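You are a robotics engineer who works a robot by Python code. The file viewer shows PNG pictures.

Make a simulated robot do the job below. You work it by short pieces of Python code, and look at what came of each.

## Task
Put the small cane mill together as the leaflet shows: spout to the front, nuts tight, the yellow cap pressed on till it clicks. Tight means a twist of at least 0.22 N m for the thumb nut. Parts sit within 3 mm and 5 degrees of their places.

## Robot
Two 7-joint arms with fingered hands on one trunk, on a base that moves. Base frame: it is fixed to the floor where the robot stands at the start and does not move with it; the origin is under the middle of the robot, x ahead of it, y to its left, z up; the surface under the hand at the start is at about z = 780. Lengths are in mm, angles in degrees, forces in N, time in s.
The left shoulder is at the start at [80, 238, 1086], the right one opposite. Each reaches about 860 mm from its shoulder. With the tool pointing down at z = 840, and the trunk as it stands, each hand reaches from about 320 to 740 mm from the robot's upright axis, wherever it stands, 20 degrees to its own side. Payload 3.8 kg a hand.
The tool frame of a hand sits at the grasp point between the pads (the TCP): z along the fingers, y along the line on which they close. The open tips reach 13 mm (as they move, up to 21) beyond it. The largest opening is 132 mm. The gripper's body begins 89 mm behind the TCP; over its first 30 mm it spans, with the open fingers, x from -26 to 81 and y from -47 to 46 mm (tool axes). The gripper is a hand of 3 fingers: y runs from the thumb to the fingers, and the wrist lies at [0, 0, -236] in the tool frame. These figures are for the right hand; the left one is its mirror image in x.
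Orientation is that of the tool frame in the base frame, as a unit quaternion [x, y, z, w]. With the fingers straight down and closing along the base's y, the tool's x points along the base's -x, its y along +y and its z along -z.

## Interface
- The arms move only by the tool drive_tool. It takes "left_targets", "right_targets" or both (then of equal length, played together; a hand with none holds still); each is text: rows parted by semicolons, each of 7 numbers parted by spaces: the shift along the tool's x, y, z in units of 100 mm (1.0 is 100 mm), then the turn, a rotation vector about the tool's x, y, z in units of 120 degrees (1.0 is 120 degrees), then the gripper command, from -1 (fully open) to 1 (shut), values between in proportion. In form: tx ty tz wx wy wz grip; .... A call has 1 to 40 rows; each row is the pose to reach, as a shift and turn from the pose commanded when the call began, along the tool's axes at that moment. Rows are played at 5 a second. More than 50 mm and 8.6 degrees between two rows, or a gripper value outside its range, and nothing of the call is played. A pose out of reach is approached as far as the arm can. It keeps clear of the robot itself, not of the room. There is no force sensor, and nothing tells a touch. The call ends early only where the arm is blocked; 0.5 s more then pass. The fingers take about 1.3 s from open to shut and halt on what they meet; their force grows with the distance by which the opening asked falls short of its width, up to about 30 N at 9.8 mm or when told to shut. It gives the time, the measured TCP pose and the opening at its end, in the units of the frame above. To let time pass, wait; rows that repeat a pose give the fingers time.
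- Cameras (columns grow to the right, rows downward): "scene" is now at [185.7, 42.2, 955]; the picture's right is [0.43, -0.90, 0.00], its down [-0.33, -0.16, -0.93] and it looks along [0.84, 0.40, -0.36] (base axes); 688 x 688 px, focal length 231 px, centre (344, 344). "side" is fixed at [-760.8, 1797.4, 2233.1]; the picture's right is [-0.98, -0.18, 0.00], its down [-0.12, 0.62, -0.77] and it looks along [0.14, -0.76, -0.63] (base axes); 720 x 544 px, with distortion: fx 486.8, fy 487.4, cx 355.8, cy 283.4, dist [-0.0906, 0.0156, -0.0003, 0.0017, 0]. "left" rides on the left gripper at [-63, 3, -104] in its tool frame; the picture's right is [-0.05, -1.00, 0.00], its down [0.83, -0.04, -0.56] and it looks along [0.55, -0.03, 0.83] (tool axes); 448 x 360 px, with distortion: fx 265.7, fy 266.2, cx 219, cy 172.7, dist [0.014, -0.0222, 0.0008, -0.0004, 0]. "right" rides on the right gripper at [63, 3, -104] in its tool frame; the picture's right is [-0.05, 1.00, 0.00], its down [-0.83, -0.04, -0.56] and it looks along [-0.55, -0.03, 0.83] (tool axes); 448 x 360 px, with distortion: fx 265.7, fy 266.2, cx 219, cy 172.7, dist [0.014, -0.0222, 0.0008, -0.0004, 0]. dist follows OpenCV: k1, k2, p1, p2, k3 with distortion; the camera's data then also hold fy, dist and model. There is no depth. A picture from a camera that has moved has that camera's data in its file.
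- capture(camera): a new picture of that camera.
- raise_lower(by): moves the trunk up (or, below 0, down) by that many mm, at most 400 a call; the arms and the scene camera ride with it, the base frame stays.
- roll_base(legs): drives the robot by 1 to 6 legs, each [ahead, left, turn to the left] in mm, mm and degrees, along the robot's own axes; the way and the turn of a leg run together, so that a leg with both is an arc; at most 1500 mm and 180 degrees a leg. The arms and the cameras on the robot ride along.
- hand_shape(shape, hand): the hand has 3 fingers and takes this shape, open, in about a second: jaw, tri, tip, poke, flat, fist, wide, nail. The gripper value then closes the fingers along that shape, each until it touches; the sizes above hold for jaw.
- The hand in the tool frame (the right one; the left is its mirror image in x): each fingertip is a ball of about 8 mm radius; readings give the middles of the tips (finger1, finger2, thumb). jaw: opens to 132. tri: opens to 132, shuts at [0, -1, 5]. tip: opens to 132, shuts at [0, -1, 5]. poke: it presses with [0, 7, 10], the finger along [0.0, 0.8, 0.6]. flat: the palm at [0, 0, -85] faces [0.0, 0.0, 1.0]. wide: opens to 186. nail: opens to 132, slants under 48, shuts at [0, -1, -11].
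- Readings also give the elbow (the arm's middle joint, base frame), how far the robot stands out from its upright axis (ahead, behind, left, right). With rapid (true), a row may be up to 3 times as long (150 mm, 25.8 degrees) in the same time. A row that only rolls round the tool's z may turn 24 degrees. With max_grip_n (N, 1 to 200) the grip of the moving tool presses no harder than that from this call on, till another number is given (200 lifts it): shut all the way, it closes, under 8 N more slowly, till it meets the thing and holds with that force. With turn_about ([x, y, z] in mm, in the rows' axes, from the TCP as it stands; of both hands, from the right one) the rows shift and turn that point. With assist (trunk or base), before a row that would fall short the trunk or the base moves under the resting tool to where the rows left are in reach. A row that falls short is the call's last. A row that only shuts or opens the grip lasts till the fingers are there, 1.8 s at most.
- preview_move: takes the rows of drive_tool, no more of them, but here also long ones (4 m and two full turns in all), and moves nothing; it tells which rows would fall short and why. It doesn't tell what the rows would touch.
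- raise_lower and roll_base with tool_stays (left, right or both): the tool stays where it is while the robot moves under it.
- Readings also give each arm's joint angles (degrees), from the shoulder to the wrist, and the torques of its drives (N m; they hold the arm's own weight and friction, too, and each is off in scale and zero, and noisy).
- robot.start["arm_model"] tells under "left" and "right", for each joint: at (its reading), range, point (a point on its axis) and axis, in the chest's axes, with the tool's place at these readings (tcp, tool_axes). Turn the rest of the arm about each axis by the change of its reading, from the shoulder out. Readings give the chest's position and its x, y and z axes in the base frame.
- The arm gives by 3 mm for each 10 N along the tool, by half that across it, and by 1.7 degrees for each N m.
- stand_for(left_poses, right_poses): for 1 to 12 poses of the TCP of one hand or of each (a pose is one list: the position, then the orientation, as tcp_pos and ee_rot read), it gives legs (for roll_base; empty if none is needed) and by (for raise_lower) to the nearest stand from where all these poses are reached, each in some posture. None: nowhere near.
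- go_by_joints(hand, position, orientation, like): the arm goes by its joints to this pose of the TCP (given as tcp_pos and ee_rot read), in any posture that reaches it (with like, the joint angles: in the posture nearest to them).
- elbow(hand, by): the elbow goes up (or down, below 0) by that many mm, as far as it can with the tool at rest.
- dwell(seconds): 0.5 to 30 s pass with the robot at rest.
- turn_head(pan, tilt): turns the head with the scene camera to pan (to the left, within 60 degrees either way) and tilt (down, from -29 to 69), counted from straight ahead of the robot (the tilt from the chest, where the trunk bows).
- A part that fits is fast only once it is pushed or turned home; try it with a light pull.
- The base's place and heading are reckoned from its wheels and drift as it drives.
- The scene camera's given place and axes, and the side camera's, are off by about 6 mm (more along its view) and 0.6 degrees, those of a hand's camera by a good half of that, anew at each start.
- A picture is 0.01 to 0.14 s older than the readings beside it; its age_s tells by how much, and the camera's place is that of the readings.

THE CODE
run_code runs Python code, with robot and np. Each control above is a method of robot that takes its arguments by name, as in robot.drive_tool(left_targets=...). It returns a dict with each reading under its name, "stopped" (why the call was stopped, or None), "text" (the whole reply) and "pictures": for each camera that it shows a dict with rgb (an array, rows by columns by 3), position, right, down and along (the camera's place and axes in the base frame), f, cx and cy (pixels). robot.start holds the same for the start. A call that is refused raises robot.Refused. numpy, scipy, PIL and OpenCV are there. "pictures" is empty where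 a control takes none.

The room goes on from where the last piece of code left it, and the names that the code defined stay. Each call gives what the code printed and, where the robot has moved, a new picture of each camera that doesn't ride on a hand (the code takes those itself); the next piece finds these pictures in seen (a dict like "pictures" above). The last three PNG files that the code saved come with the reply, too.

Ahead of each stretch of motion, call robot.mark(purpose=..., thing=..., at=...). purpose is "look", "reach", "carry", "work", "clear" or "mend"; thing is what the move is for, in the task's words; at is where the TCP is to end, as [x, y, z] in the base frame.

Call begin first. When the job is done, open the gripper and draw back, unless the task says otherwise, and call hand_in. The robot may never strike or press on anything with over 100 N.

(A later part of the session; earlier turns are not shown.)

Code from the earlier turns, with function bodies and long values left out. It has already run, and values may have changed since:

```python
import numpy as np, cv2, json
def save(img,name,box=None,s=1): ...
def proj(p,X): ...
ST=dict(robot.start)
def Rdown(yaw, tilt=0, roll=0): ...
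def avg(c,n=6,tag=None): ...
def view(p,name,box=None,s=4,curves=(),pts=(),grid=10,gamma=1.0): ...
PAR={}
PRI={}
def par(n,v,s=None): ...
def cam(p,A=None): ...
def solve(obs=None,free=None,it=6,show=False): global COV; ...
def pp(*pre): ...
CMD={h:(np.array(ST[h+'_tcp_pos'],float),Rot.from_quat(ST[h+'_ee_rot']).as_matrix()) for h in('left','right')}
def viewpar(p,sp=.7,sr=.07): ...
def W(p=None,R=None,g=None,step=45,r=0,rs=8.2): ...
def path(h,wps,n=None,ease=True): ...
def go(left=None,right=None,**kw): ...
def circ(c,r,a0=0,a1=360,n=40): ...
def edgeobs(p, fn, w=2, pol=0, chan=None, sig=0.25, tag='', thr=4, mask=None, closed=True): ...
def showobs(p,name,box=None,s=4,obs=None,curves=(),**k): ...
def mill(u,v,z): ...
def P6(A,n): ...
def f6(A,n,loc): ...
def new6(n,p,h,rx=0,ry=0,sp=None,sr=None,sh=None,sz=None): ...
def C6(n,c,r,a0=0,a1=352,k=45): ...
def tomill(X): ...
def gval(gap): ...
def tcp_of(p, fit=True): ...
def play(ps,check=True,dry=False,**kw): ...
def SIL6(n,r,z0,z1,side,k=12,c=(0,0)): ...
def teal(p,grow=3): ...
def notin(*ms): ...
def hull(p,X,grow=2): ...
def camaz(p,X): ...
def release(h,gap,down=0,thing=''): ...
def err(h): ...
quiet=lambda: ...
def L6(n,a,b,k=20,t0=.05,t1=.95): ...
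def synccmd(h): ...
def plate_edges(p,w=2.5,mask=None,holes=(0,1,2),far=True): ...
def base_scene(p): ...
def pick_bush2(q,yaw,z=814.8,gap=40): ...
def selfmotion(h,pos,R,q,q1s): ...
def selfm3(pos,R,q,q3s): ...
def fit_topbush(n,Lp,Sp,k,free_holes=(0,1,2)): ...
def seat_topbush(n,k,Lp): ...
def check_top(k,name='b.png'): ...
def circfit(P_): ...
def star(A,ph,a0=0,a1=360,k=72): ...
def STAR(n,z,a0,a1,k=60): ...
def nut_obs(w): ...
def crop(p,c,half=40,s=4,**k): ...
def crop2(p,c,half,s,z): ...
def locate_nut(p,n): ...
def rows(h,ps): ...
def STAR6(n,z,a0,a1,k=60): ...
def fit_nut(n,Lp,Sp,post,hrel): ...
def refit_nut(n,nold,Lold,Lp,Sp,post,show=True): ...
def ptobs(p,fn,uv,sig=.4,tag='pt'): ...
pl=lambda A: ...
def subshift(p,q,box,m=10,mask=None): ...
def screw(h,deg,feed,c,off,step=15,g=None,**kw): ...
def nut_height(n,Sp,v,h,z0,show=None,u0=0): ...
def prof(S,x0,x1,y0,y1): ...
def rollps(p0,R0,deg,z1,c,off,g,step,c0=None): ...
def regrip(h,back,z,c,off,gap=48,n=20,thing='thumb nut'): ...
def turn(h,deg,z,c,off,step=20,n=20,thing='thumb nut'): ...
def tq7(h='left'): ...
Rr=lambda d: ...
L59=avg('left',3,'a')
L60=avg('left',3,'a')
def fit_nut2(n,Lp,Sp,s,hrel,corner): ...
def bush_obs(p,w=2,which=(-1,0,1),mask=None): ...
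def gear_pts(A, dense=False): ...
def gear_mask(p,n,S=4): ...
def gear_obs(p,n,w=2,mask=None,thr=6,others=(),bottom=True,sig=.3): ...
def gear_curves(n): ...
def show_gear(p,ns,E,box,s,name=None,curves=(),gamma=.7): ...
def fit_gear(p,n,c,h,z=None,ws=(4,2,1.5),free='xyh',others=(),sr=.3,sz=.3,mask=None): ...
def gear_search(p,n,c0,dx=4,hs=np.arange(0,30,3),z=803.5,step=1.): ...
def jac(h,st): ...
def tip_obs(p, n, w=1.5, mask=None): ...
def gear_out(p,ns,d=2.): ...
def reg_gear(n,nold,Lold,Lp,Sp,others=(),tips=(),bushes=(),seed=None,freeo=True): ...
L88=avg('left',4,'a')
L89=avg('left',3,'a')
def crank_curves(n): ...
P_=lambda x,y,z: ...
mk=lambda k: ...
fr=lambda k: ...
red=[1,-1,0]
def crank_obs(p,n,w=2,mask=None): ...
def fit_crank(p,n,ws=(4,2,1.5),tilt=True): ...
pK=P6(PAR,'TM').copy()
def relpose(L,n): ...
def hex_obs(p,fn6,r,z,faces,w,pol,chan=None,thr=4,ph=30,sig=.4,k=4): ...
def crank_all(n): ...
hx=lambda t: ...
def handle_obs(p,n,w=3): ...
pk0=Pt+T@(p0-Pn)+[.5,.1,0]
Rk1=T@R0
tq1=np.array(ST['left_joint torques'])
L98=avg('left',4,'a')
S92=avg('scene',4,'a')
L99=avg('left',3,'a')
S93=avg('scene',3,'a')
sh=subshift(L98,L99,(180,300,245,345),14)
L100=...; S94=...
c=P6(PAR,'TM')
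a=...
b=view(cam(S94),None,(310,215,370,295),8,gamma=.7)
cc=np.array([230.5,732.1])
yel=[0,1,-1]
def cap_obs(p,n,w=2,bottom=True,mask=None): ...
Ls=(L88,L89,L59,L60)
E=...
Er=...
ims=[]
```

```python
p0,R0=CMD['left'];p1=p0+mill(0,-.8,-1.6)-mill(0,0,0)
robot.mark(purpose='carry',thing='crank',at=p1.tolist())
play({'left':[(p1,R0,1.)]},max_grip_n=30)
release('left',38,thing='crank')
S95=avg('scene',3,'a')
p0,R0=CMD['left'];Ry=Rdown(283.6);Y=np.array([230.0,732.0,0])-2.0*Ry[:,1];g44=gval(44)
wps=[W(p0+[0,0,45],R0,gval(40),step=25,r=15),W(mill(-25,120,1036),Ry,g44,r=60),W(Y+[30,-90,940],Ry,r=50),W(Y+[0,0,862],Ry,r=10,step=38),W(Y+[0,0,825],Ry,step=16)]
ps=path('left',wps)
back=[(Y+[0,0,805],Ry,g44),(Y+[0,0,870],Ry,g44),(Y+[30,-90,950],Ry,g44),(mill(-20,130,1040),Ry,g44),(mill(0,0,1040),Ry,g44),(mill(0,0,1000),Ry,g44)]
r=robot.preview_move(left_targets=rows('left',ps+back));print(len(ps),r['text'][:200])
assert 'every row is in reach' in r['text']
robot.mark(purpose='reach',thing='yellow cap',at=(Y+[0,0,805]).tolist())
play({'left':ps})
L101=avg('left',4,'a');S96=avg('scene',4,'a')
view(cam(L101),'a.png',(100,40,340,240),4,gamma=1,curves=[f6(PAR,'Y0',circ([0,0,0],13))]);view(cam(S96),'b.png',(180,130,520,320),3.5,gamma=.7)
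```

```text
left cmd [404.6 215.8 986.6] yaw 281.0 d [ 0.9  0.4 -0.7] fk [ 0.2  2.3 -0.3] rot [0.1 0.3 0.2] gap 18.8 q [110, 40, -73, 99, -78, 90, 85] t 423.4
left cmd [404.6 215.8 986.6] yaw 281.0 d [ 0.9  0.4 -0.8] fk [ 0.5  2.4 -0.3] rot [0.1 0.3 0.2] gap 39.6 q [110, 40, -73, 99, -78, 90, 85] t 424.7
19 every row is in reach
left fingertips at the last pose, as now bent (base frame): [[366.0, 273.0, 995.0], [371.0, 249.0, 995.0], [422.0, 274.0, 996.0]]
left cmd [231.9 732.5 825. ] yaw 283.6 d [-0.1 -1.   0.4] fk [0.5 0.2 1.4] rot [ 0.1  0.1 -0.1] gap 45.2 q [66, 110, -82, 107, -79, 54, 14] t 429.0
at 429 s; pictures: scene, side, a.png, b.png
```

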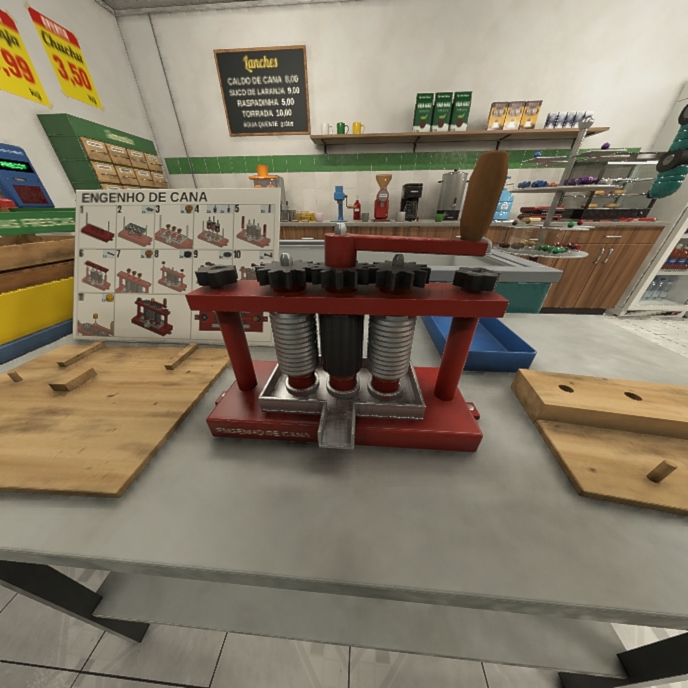

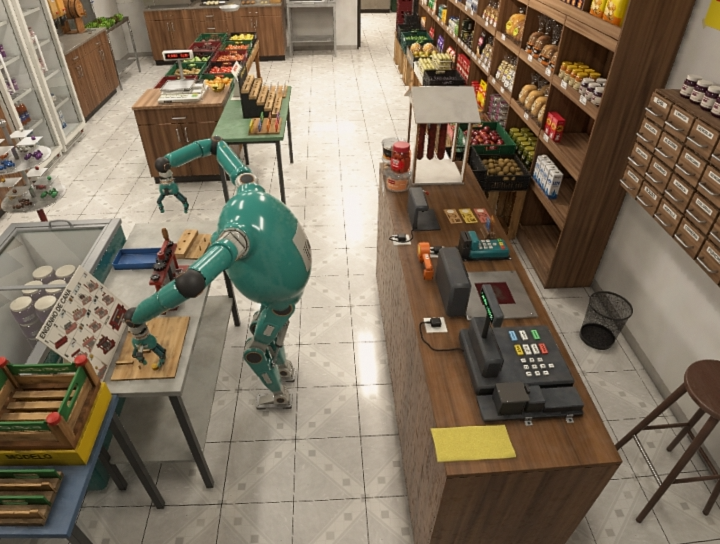

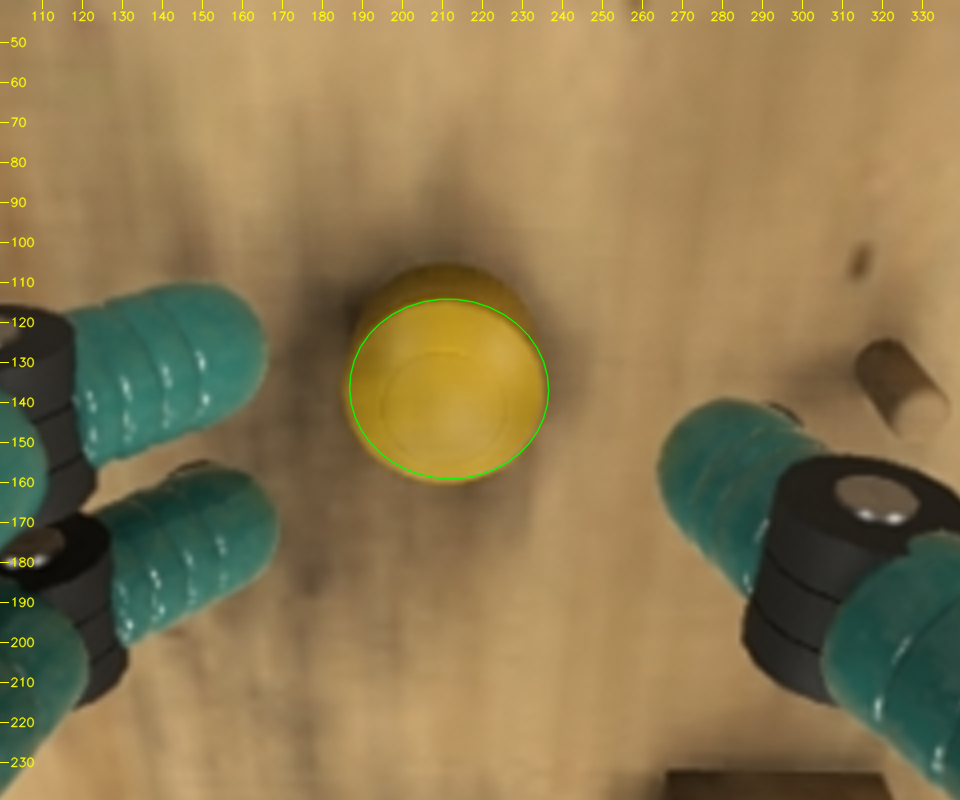

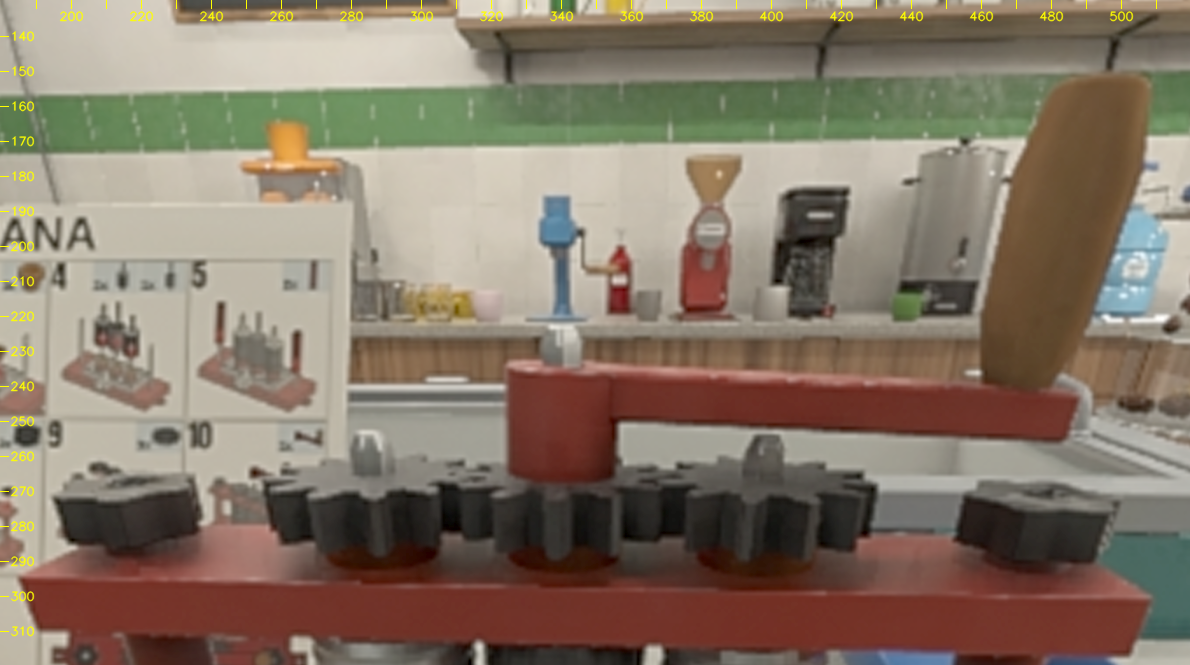

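```python
PAR['yr']=12.9;PAR['yh']=12.8;PRI['yr']=(12.9,.01);PRI['yh']=(12.8,.01)
def fit_cap(p,n,c,ws=(4,2,1.5),sz=3,sr=.01,mask=None):
    viewpar(p);new6(n,c,0,sr=sr,sz=sz,sp=5,sh=.01)
    for i,w in enumerate(ws):
        E=cap_obs(p,n,w,mask=mask)
        with quiet(): solve(E,lambda k:k in[n+x for x in(('x','y') if i==0 else('x','y','z','rx','ry'))])
    t,R=tcp_of(p);rel=R.T@(P6(PAR,n)-t);print(n,P6(PAR,n).round(1),'in tool',rel.round(2),'sz %.2f'%COV[n+'z']);return E,rel
E,rel=fit_cap(L101,'Y1',np.array([229.5,731.5,802.5]))
showobs(L101,'a.png',(170,90,260,175),8,obs=E)
print(tcp_of(L101)[0],err('left'))
```

```text
Y1 [228.9 731.8 802.2] in tool [ 0.72  3.66 24.09] sz 0.39
[232.27 733.35 826.26] [ 0.17 -0.37  0.91]
at 429 s; pictures: a.png
```

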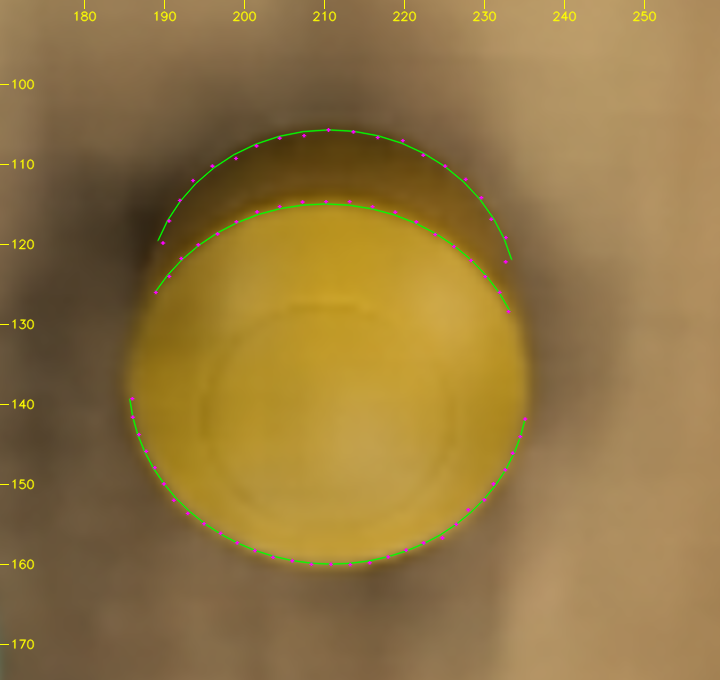

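```python
p0,R0=CMD['left'];tq0=np.array(ST['left_joint torques']);p1=p0+R0@[.7,1.8,0];p1[2]=804.6
robot.mark(purpose='reach',thing='yellow cap',at=p1.tolist())
play({'left':[(p1+[0,0,z],R0,gval(g)) for z,g in((13,40),(5,36),(1.5,34),(0,34))]},max_grip_n=12);dt=np.array(ST['left_joint torques'])-tq0;print(dt)
L102=avg('left',3,'a');E,rel=fit_cap(L102,'Y2',P6(PAR,'Y1'))
showobs(L102,'a.png',(130,90,300,210),6,obs=E)
if rel[2]>1.2 and dt[0]+dt[2]>-.9 and rel[2]<3.6:
    play({'left':[(p1,R0,1.)]*3},max_grip_n=12);print(ST['left_fingertips'])
    L103=avg('left',3,'a');E,rel=fit_cap(L103,'Y3',P6(PAR,'Y2'));showobs(L103,'a.png',(130,90,300,210),6,obs=E)
```

```text
left cmd [230.4 731.4 804.6] yaw 283.6 d [-1.2  0.8  0.2] fk [0.1 0.8 0.7] rot [ 0.1  0.1 -0.1] gap 33.8 q [64, 108, -83, 106, -81, 51, 15] t 430.3
[-0.05 -0.04 -0.35 -0.02  0.04  0.01 -0.02]
Y2 [228.9 731.8 802.1] in tool [0.68 2.12 2.97] sz 0.29
left cmd [230.4 731.4 804.6] yaw 283.6 d [-1.   0.9  0.3] fk [0.2 1.5 0.8] rot [ 0.1  0.1 -0.1] gap 16.9 q [64, 108, -83, 106, -81, 51, 15] t 431.6
[[-12.3, 15.1, 5.0], [12.0, 17.1, 6.0], [-0.8, -18.2, 3.6]]
Y3 [229.  731.5 802.7] in tool [0.98 2.38 2.68] sz 0.33
at 432 s; pictures: scene, side, a.png
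```

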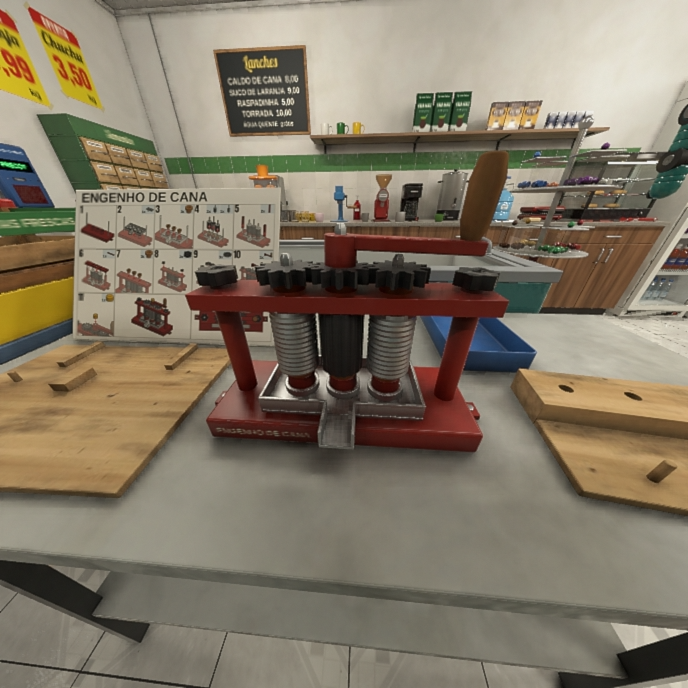

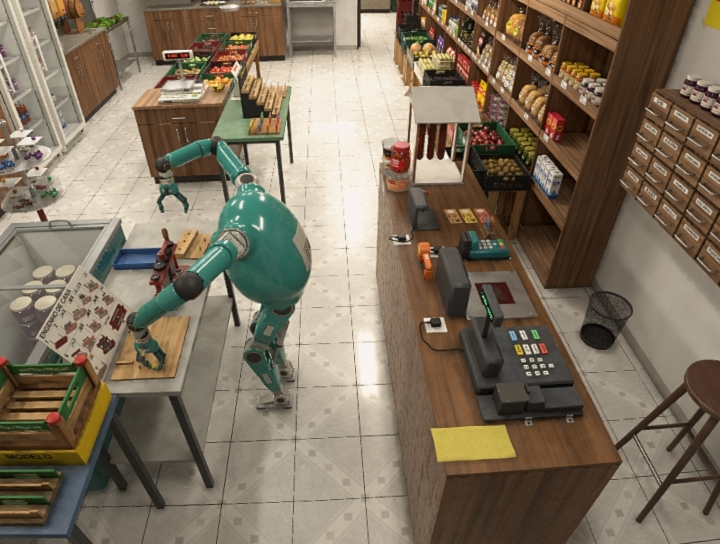

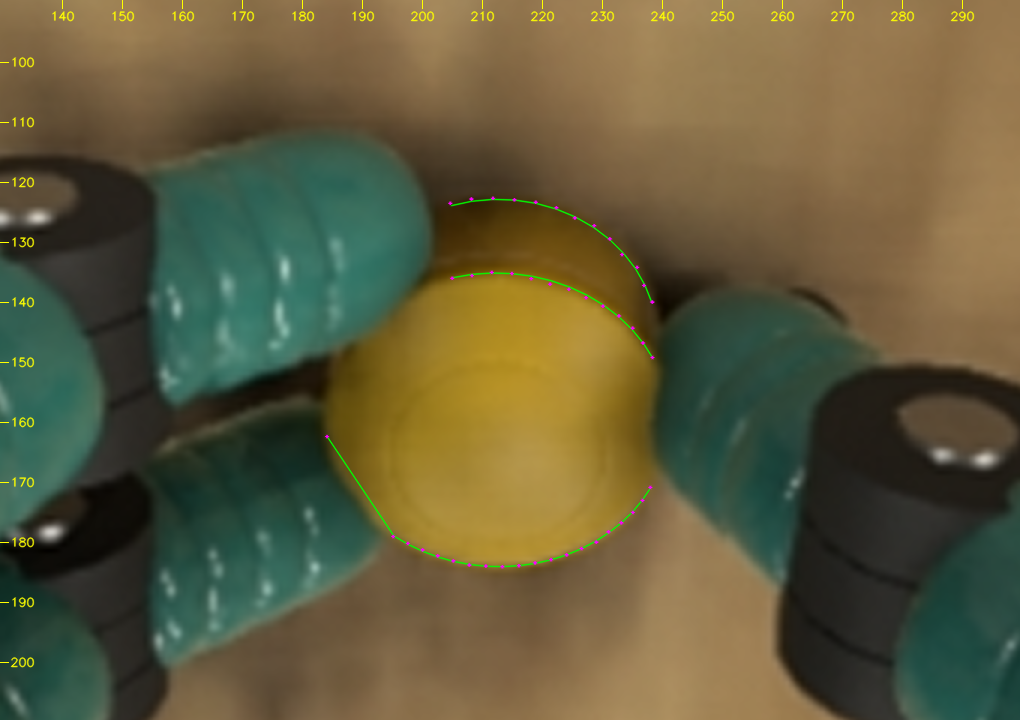

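```python
p0,R0=CMD['left'];pt=pK-R0@[rel[0],rel[1],0]+mill(-1.7,2.4,0)-mill(0,0,0)
robot.mark(purpose='carry',thing='yellow cap',at=(pt+[0,0,1008]).tolist())
play({'left':[(p0+[0,0,z],R0,1.) for z in(2,7,14)]},max_grip_n=12)
L104=avg('left',3,'a');sl=subshift(L103,L104,(192,135,236,184));print('in hand',sl,ST['left_fingertips'])
E,rel4=fit_cap(L104,'Y4',P6(PAR,'Y3')+[0,0,14]);showobs(L104,'a.png',(130,90,300,210),6,obs=E)
if abs(sl[1])<.8 and abs(sl[0])<1.2 and ST['left_finger_gap']>14.5:
    p0,R0=CMD['left']
    wps=[W(p0+[0,-3,55],R0,step=25,r=25),W(Y+[35,-105,955],R0,r=60,step=38),W(mill(-15,120,1040),R0,r=60,step=38),W(pt+[0,0,1040],R0,r=12,step=35),W(pt+[0,0,1019.5],R0,step=10)]
    go(wps,max_grip_n=12)
    L105=avg('left',4,'a');S97=avg('scene',4,'a');print('in hand',subshift(L104,L105,(192,135,236,184)),ST['left_fingertips'])
    save(np.hstack([view(cam(L105),None,(140,40,290,230),3.6,gamma=.8),view(cam(S97),None,(305,185,380,280),7.2,gamma=.7)]),'a.png')
```

```text
left cmd [230.4 731.4 818.6] yaw 283.6 d [ 0.1 -0.1 -1. ] fk [-0.3  1.6 -0.6] rot [ 0.1 -0.1 -0.1] gap 16.8 q [65, 109, -82, 106, -80, 53, 14] t 432.5
in hand [0.18 0.17 0.97] [[-12.3, 15.1, 5.0], [12.0, 17.1, 6.0], [-0.8, -18.2, 3.6]]
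Y4 [228.5 731.5 814.9] in tool [0.91 2.47 2.53] sz 0.36
left cmd [ 394.5  270.4 1019.5] yaw 283.6 d [ 0.1  0.1 -0.1] fk [-0.5 -1.7 -0.4] rot [ 0.1  0.1 -0.2] gap 16.2 q [108, 48, -65, 107, -79, 98, 88] t 436.7
in hand [-0.25 -1.34  0.88] [[-12.0, 15.2, 5.5], [12.0, 17.1, 6.0], [-0.8, -18.2, 3.6]]
at 437 s; pictures: scene, side, a.png
```

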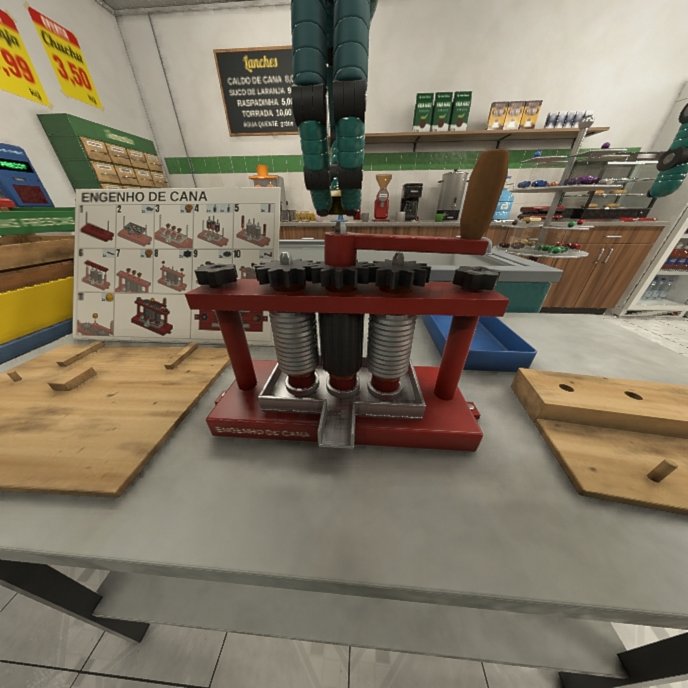

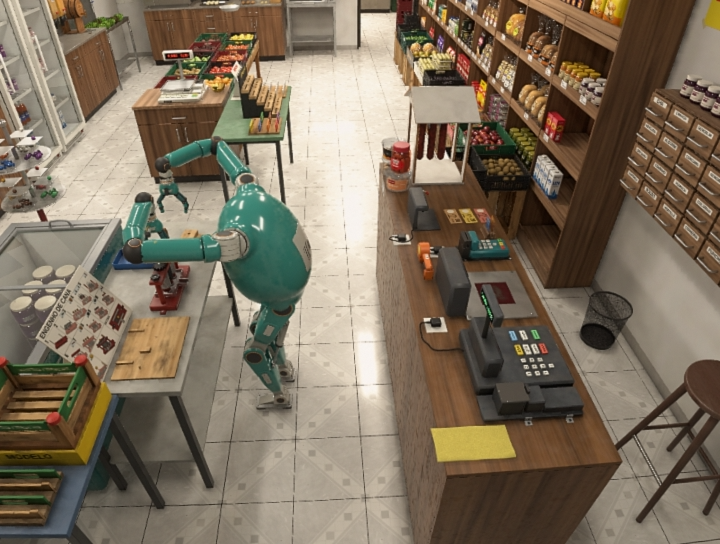

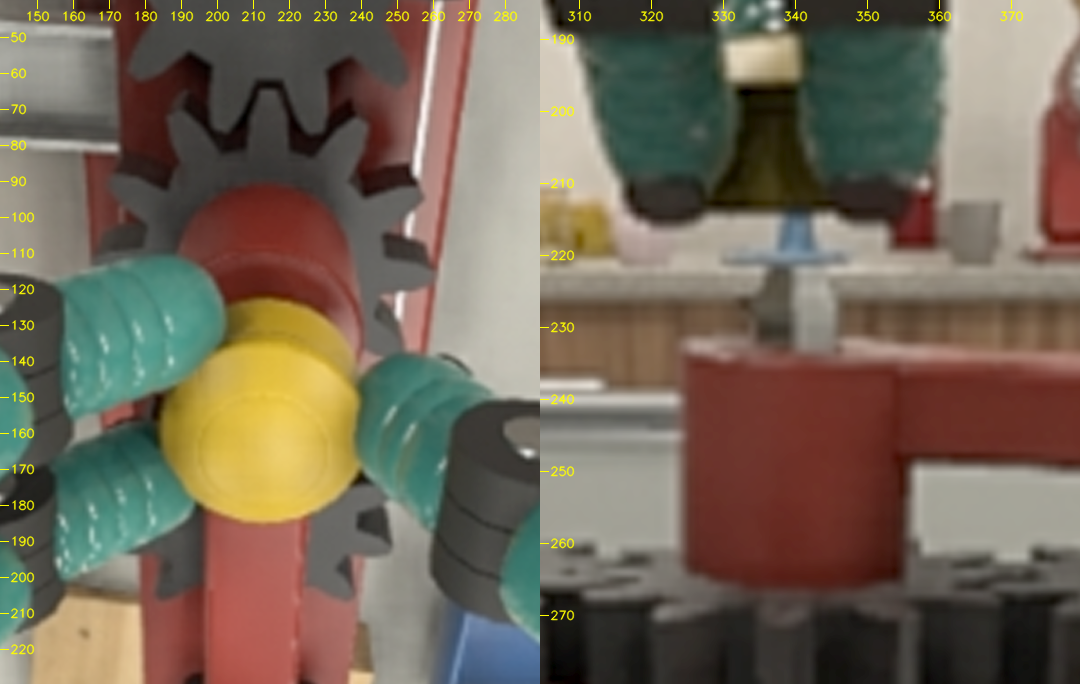

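```python
def hub_scene(Sp,n,w=1.5,mask=None):
    az=camaz(Sp,P6(PAR,n))-PAR[n+'h'];ms=notin(teal(Sp,3)) if mask is None else mask
    E=edgeobs(Sp,L6(n,(20,'kw',mk('kt')),(118,'kw',mk('kt')),30),w,closed=False,chan=[0,1,0],tag='bot',mask=ms,thr=20)+edgeobs(Sp,L6(n,(20,'kw',0),(95,'kw',0),30),w,closed=False,chan=red,tag='top',mask=ms,thr=6,sig=.5)
    E+=edgeobs(Sp,C6(n,(0,0,mk('kh')),'kr',az-60,az+60,12),w,closed=False,chan=red,tag='hubbot',thr=8)
    for sd in(-1,1): E+=edgeobs(Sp,SIL6(n,'kr',-22,-14,sd,6),w,closed=False,chan=[0,1,0],tag='hubside',thr=20)
    E+=edgeobs(Sp,L6(n,('kl',mk('kw'),-2),('kl',mk('kw'),-10),5),w,closed=False,chan=red,tag='end',thr=10,sig=.6)
    return E
def reg_scene(Sp):
    viewpar(Sp,2,.2)
    for w in(3.5,1.5):
        Es=plate_edges(Sp,w,notin(teal(Sp,3)),holes=(),far=False)+base_scene(Sp)
        with quiet(): solve(Es,lambda k:k.startswith('v%d_'%Sp['id']))
    return Es
Es=reg_scene(S97);Es6=reg_scene(S96)
new6('KF',np.r_[P6(PAR,'TM')[:2],991.7],283.75,0,2.3,sp=.7,sz=1.5,sr=1.,sh=2);PRI['KFrx']=(0,.3)
for w in(3,1.5):
    Eh=hub_scene(S97,'KF',w)+hub_scene(S96,'KF',w)
    with quiet(): solve(Eh,lambda k:k.startswith('KF'))
pp('KF');print('hub top/bottom',tomill(f6(PAR,'KF',[[0,0,0],[0,0,-PAR['kh']]])))
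Lp=L105;viewpar(Lp,2.5);vl='v%d_'%Lp['id']
with quiet(): solve(ptobs(Lp,lambda A,o=None:f6(A,'GM',[[0,A['Gt'],0]]),[214.,64.]),lambda k:k in(vl+'0',vl+'1'))
tl=teal(Lp,3);t,R=tcp_of(Lp);E,_=fit_cap(Lp,'Y5',t+R@rel4)
for w in(3,2,1.5):
    hc=hull(Lp,np.r_[f6(PAR,'Y5',circ([0,0,0],13)),f6(PAR,'Y5',circ([0,0,-13],13))],3);hh=hull(Lp,np.vstack(crank_curves('KF')[2:4]),2)|hull(Lp,np.vstack(crank_curves('KF')[:2]),2)
    az=camaz(Lp,P6(PAR,'KF'))-PAR['KFh']
    Em=gear_obs(Lp,'GM',w,notin(tl,hc,hh),others=('GL','GR'),thr=8,sig=.4)+gear_obs(Lp,'GL',w,notin(tl),others=('GM',),thr=8,sig=.4)
    Em+=edgeobs(Lp,C6('KF',(0,0,mk('kh')),'kr',az-70,az+70,20),w,-1,chan=red,tag='hubbot',mask=notin(tl,hc),thr=8)+edgeobs(Lp,C6('KF',(0,0,0),'kr',az-110,az+110,30),w,-1,chan=[1,0,0],tag='hubtop',mask=notin(tl,hc),thr=5,sig=.4)
    Ec=cap_obs(Lp,'Y5',w)
    Ec2=edgeobs(S97,C6('Y5',(0,0,mk('yh')),'yr',180-20,180+45,12),w,closed=False,tag='capbot',mask=lambda uv:(uv[:,0]>330)&(uv[:,0]<343),thr=20)
    E=Em+Ec+Ec2+Eh
    solve(E,lambda k:k.startswith(('Y5',vl,'KF')) or k in('GMh','GLh'))
pp('Y5',vl,'KF','GMh','GLh');print('cap',tomill(P6(PAR,'Y5')),'hub',tomill(P6(PAR,'KF')),'tip',tomill(P6(PAR,'TM')))
save(np.hstack([showobs(Lp,None,(140,20,290,210),3.6,obs=E,gamma=.8),showobs(S97,None,(305,185,380,280),7.2,obs=E,gamma=.6,curves=[f6(PAR,'Y5',circ([0,0,z],r)) for z,r in((0,12.9),(4.1,8),(-12.8,12.9))]+[circ(P6(PAR,'TM'),3.8)])]),'a.png')
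```

```text
KFx=395.39(0.47)  KFy=267.67(0.19)  KFz=992.48(0.12)  KFh=284.15(0.37)  KFrx=-0.20(0.28)  KFry=3.44(0.16)
hub top/bottom [[  0.84   0.4  992.48]
 [  0.73   2.05 965.05]]
Y5 [ 395.6  267.6 1020.6] in tool [0.3  2.45 1.33] sz 0.35
median abs px 0.28
median abs px 0.25
median abs px 0.22
GLh=60.65(0.22)  GMh=15.66(0.30)  KFx=395.04(0.12)  KFy=267.44(0.07)  KFz=992.59(0.07)  KFh=284.47(0.20)  KFrx=-0.05(0.21)  KFry=3.50(0.13)  v252_0=1.54(0.21)  v252_1=1.67(0.22)  v252_2=1.65(0.29)  v252_3=-0.02(0.07)  v252_4=-0.07(0.07)  v252_5=0.10(0.07)  Y5x=395.19(0.14)  Y5y=268.48(0.14)  Y5z=1018.35(0.07)  Y5h=-0.00(0.01)  Y5rx=0.00(0.01)  Y5ry=-0.00(0.01)
cap [[   0.84    1.24 1018.35]] hub [[  0.45   0.26 992.59]] tip [[ -0.01  -0.11 999.16]]
at 437 s; pictures: a.png
```

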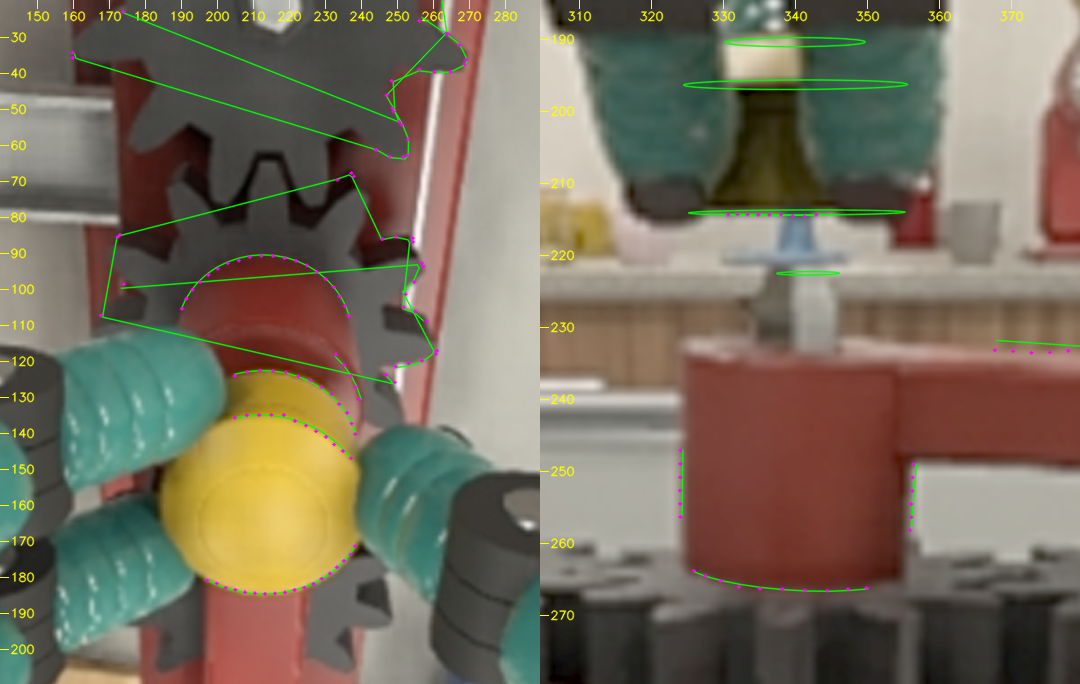

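```python
p0,R0=CMD['left'];pc0=p0+mill(-.7,-1.0,0)-mill(0,0,0);tq0=np.array(ST['left_joint torques'])
robot.mark(purpose='carry',thing='yellow cap',at=(pc0-[0,0,12]).tolist())
play({'left':[(pc0-[0,0,z],R0,1.) for z in(2,5,8,10.5,12)]},max_grip_n=12);print(np.array(ST['left_joint torques'])-tq0)
L106=avg('left',4,'a');S98=avg('scene',4,'a');print('in hand',subshift(L105,L106,(192,135,236,184)),ST['left_fingertips'])
def capprof(S):
    a=S['rgb'][185:245,335:338].astype(float).mean(1);return a
def cap_z(S,n,show=True):
    # heights of the cap's lower edge and rim, seen between the two fingers
    reg_scene(S);c=cam(S);zs=np.arange(985,1025,.25);ctr=P6(PAR,'TM');o=c['position'];dv=(o-ctr)[:2];dv/=np.linalg.norm(dv)
    out=[]
    for lat in(-1.5,0,1.5):
        uv=proj(c,np.c_[np.tile(ctr[:2]+12.9*dv+(lat+2.)*np.array([dv[1],-dv[0]]),(len(zs),1)),zs]).astype(np.float32)
        out.append(cv2.remap(S['rgb'].astype(np.float32),uv[None,:,0],uv[None,:,1],cv2.INTER_LINEAR)[0])
    return zs,np.mean(out,0)
save(np.hstack([view(cam(L106),None,(140,40,290,230),3.6,gamma=.8),view(cam(S98),None,(305,185,380,280),7.2,gamma=.6)]),'a.png')
print('scene cap',subshift(S97,S98,(331,188,341,213),18),'finger',subshift(S97,S98,(312,185,331,216),18),'hub',subshift(S97,S98,(320,242,362,272)))
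```

```text
left cmd [ 394.1  269.3 1007.5] yaw 283.6 d [ 0.   0.8 -0.3] fk [-0.7 -0.2 -1. ] rot [ 0.1 -0.1 -0.2] gap 16.2 q [106, 48, -66, 107, -80, 97, 88] t 438.2
[ 0.18 -0.27 -0.15  0.06 -0.01  0.09  0.01]
in hand [-0.11 -0.03  1.  ] [[-12.0, 15.2, 5.5], [12.0, 17.1, 6.0], [-0.8, -18.2, 3.6]]
scene cap [-0.32 17.31  0.94] finger [-1.22 11.18  0.82] hub [0.09 0.07 0.99]
at 438 s; pictures: scene, side, a.png
```

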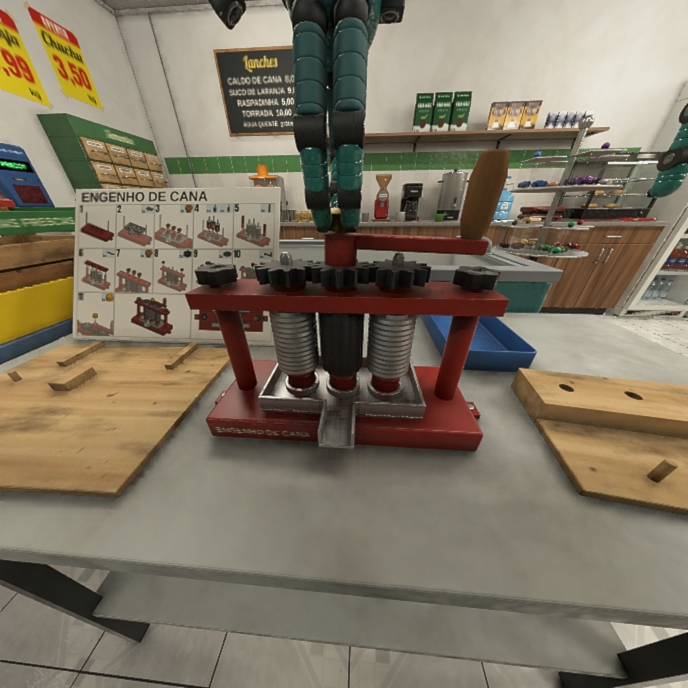

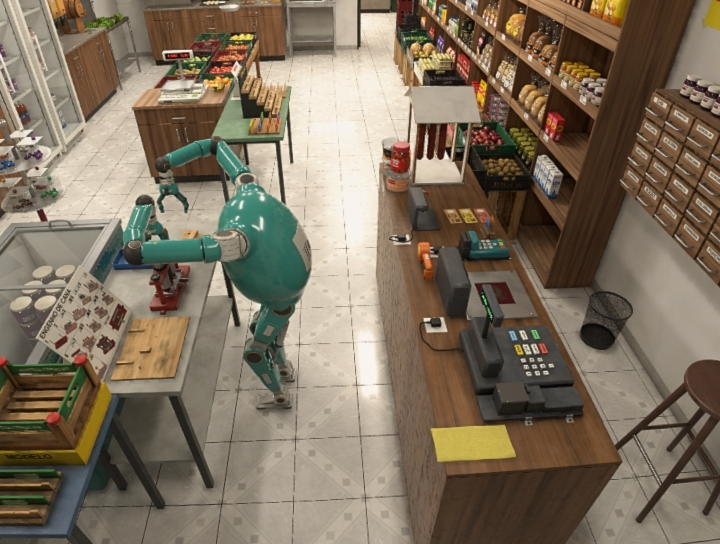

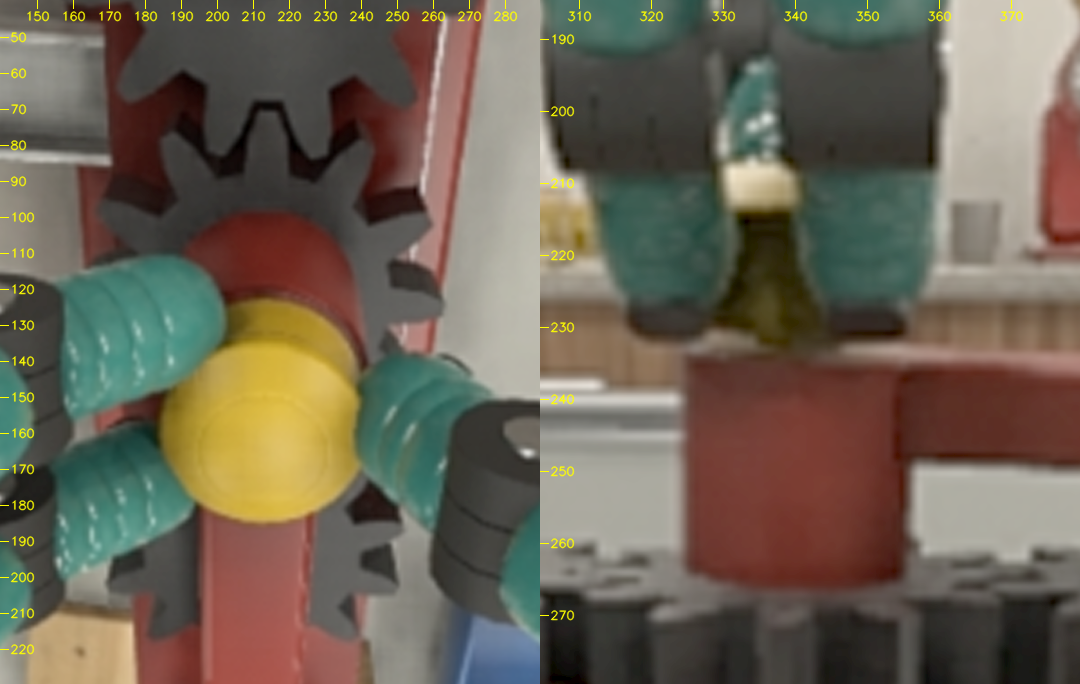

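```python
def zforce(tq_ref):
    J=jac('left',ST);d=np.array(ST['left_joint torques'])-tq_ref
    return np.linalg.lstsq(J[:6],-d[:6],rcond=None)[0].round(1)
p0,R0=CMD['left'];tq0=np.array(ST['left_joint torques']);Sp_,Lp_=S98,L106;ims=[]
robot.mark(purpose='work',thing='yellow cap',at=(p0-[0,0,3]).tolist())
for zs in((1.5,3.5),(5.5,7.5)):
    play({'left':[(p0-[0,0,z],R0,1.) for z in zs]},max_grip_n=30)
    Ln=avg('left',3,'a');Sn=avg('scene',4,'a')
    print('force',zforce(tq0),'in hand',subshift(L106,Ln,(192,135,236,184)),'scene cap',subshift(S98,Sn,(332,206,340,222)),'hub',subshift(S98,Sn,(320,242,362,272)),ST['left_fingertips'])
    ims.append(view(cam(Sn),None,(310,195,370,255),9,gamma=.6))
L107,S99=Ln,Sn
save(np.hstack(ims),'a.png');view(cam(L107),'b.png',(140,70,290,210),6,gamma=.8)
```

```text
left cmd [ 394.1  269.3 1004. ] yaw 283.6 d [-0.4  1.6  2.1] fk [-1.1 -0.4  0.5] rot [ 0.1 -0.1 -0.1] gap 17.0 q [106, 48, -66, 108, -81, 97, 88] t 439.0
force [1.6 0.  1.8] in hand [-0.14  2.04  0.98] scene cap [-0.5   1.28  0.96] hub [0.11 0.09 1.  ] [[-12.1, 13.2, 4.5], [13.2, 15.7, 4.9], [0.1, -17.6, 3.2]]
left cmd [ 394.1  269.3 1000. ] yaw 283.6 d [-0.6 -0.9  3.9] fk [-0.6  1.3  3.6] rot [ 0.1 -0.1 -0.1] gap 17.6 q [106, 47, -66, 108, -81, 96, 88] t 439.5
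force [-0.4  2.3  9. ] in hand [-0.34  3.44  0.96] scene cap [0.23 1.9  0.96] hub [0.71 0.31 0.98] [[-11.8, 13.5, 4.0], [13.2, 15.7, 4.9], [-0.1, -16.6, 3.1]]
at 440 s; pictures: scene, side, a.png, b.png
```

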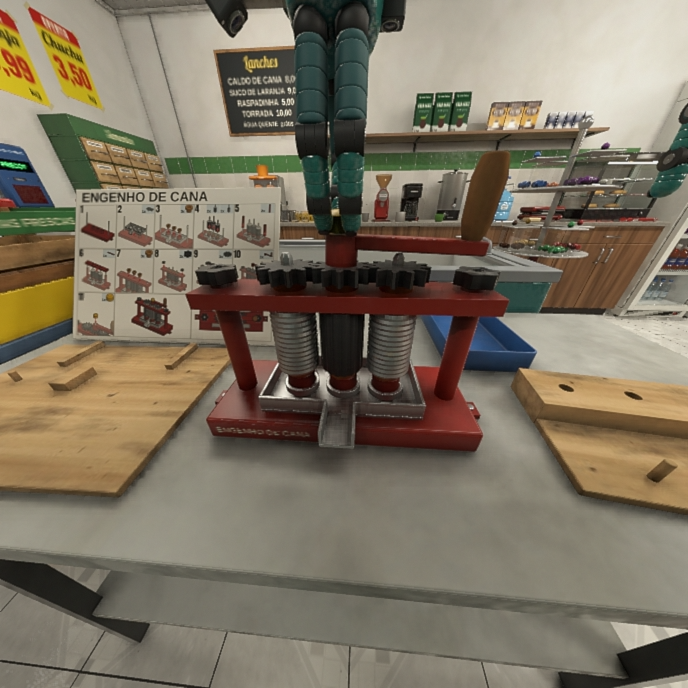

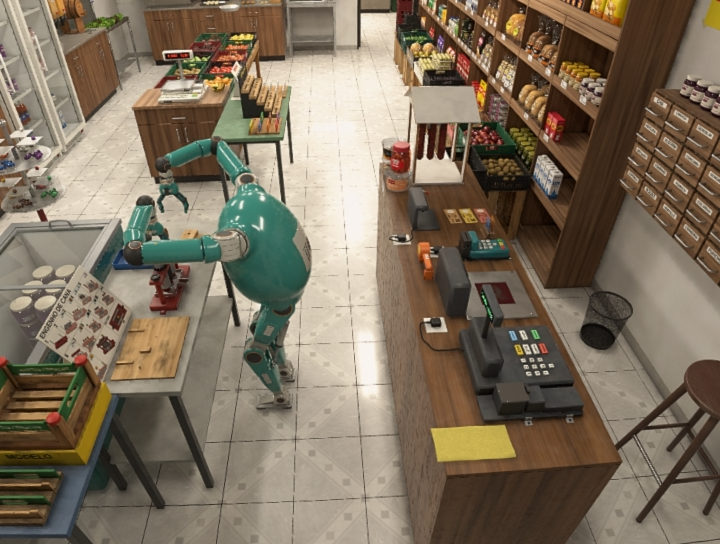

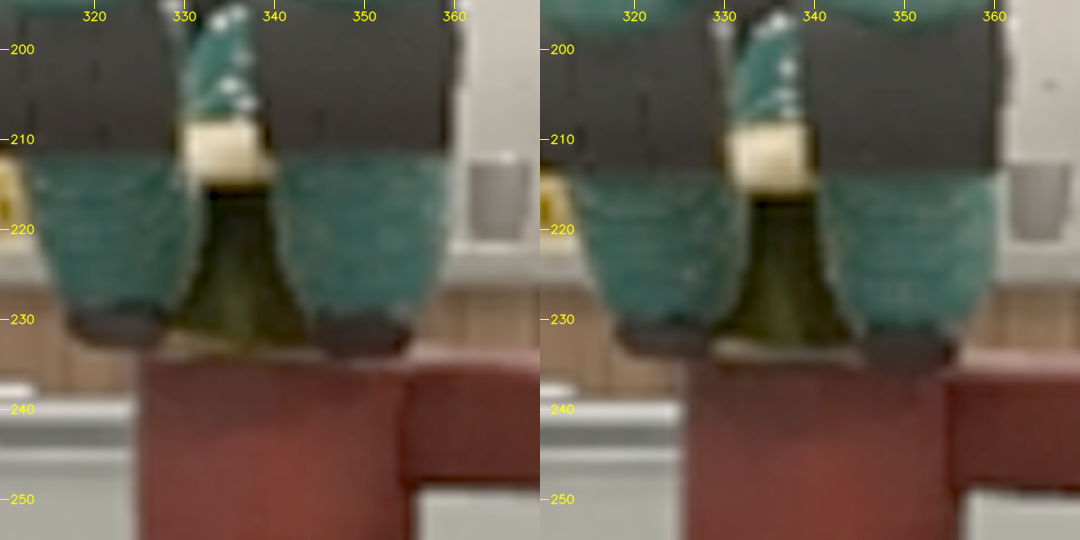

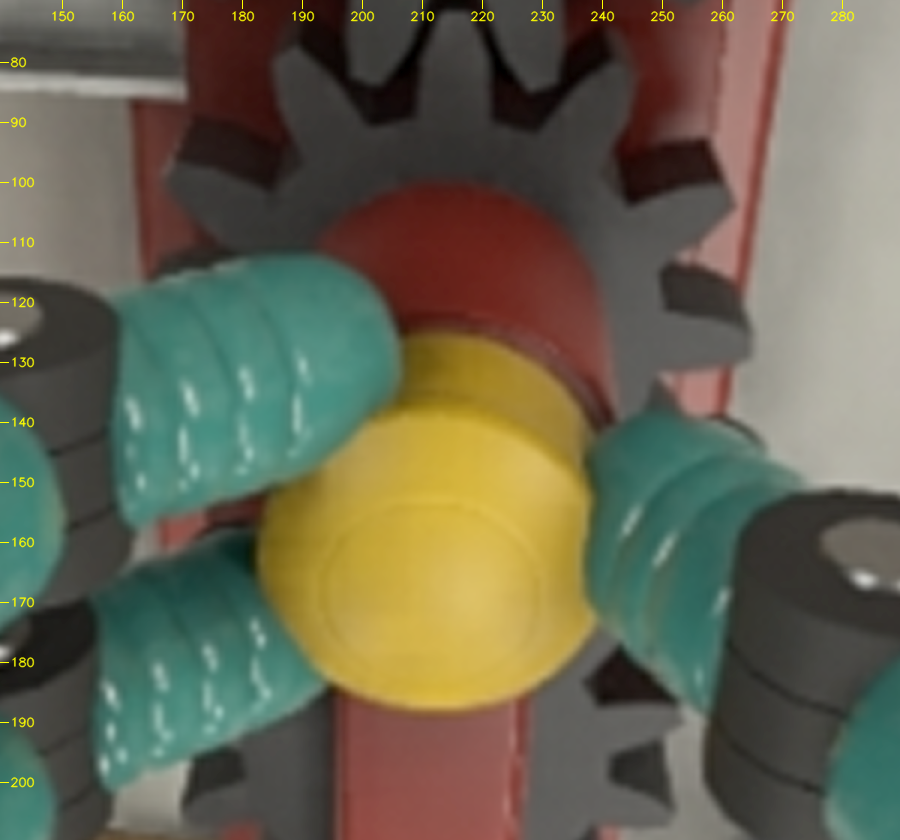

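```python
ims=[]
robot.mark(purpose='work',thing='yellow cap',at=(p0-[0,0,5]).tolist())
for zs in((9,10.5),(12,13.5)):
    play({'left':[(p0-[0,0,z],R0,1.) for z in zs]},max_grip_n=30)
    Ln=avg('left',3,'a');Sn=avg('scene',4,'a')
    print('force',zforce(tq0),'in hand',subshift(L106,Ln,(192,135,236,184)),'scene cap',subshift(S98,Sn,(332,206,340,222)),'hub',subshift(S98,Sn,(320,242,362,272)),'plate',subshift(S98,Sn,(180,285,210,315)),ST['left_fingertips'])
    ims.append(view(cam(Sn),None,(310,195,370,255),9,gamma=.6))
L108,S100=Ln,Sn
save(np.hstack(ims),'a.png');view(cam(L108),'b.png',(140,70,290,210),6,gamma=.8)
```

```text
left cmd [394.1 269.3 997. ] yaw 283.6 d [-0.7  1.3  5.7] fk [-0.9  1.5  5.3] rot [ 0.1 -0.1 -0.1] gap 17.9 q [106, 47, -66, 108, -81, 96, 88] t 440.1
force [ 0.8  1.5 12.3] in hand [0.11 4.37 0.97] scene cap [0.24 3.63 0.95] hub [1.17 0.53 0.97] plate [0.71 0.14 0.99] [[-11.9, 11.9, 3.5], [13.2, 15.7, 4.9], [-0.1, -16.6, 3.1]]
left cmd [394.1 269.3 994. ] yaw 283.6 d [-0.6  1.   8.3] fk [-0.   1.4  9.3] rot [ 0.1  0.1 -0.1] gap 18.3 q [106, 47, -66, 108, -81, 96, 88] t 440.7
force [-0.3  3.5 16.8] in hand [0.02 4.72 0.97] scene cap [0.66 3.61 0.94] hub [1.42 0.6  0.96] plate [0.86 0.08 0.99] [[-12.1, 11.7, 2.6], [11.8, 16.1, 3.9], [-0.1, -16.6, 3.1]]
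at 441 s; pictures: scene, side, a.png, b.png
```

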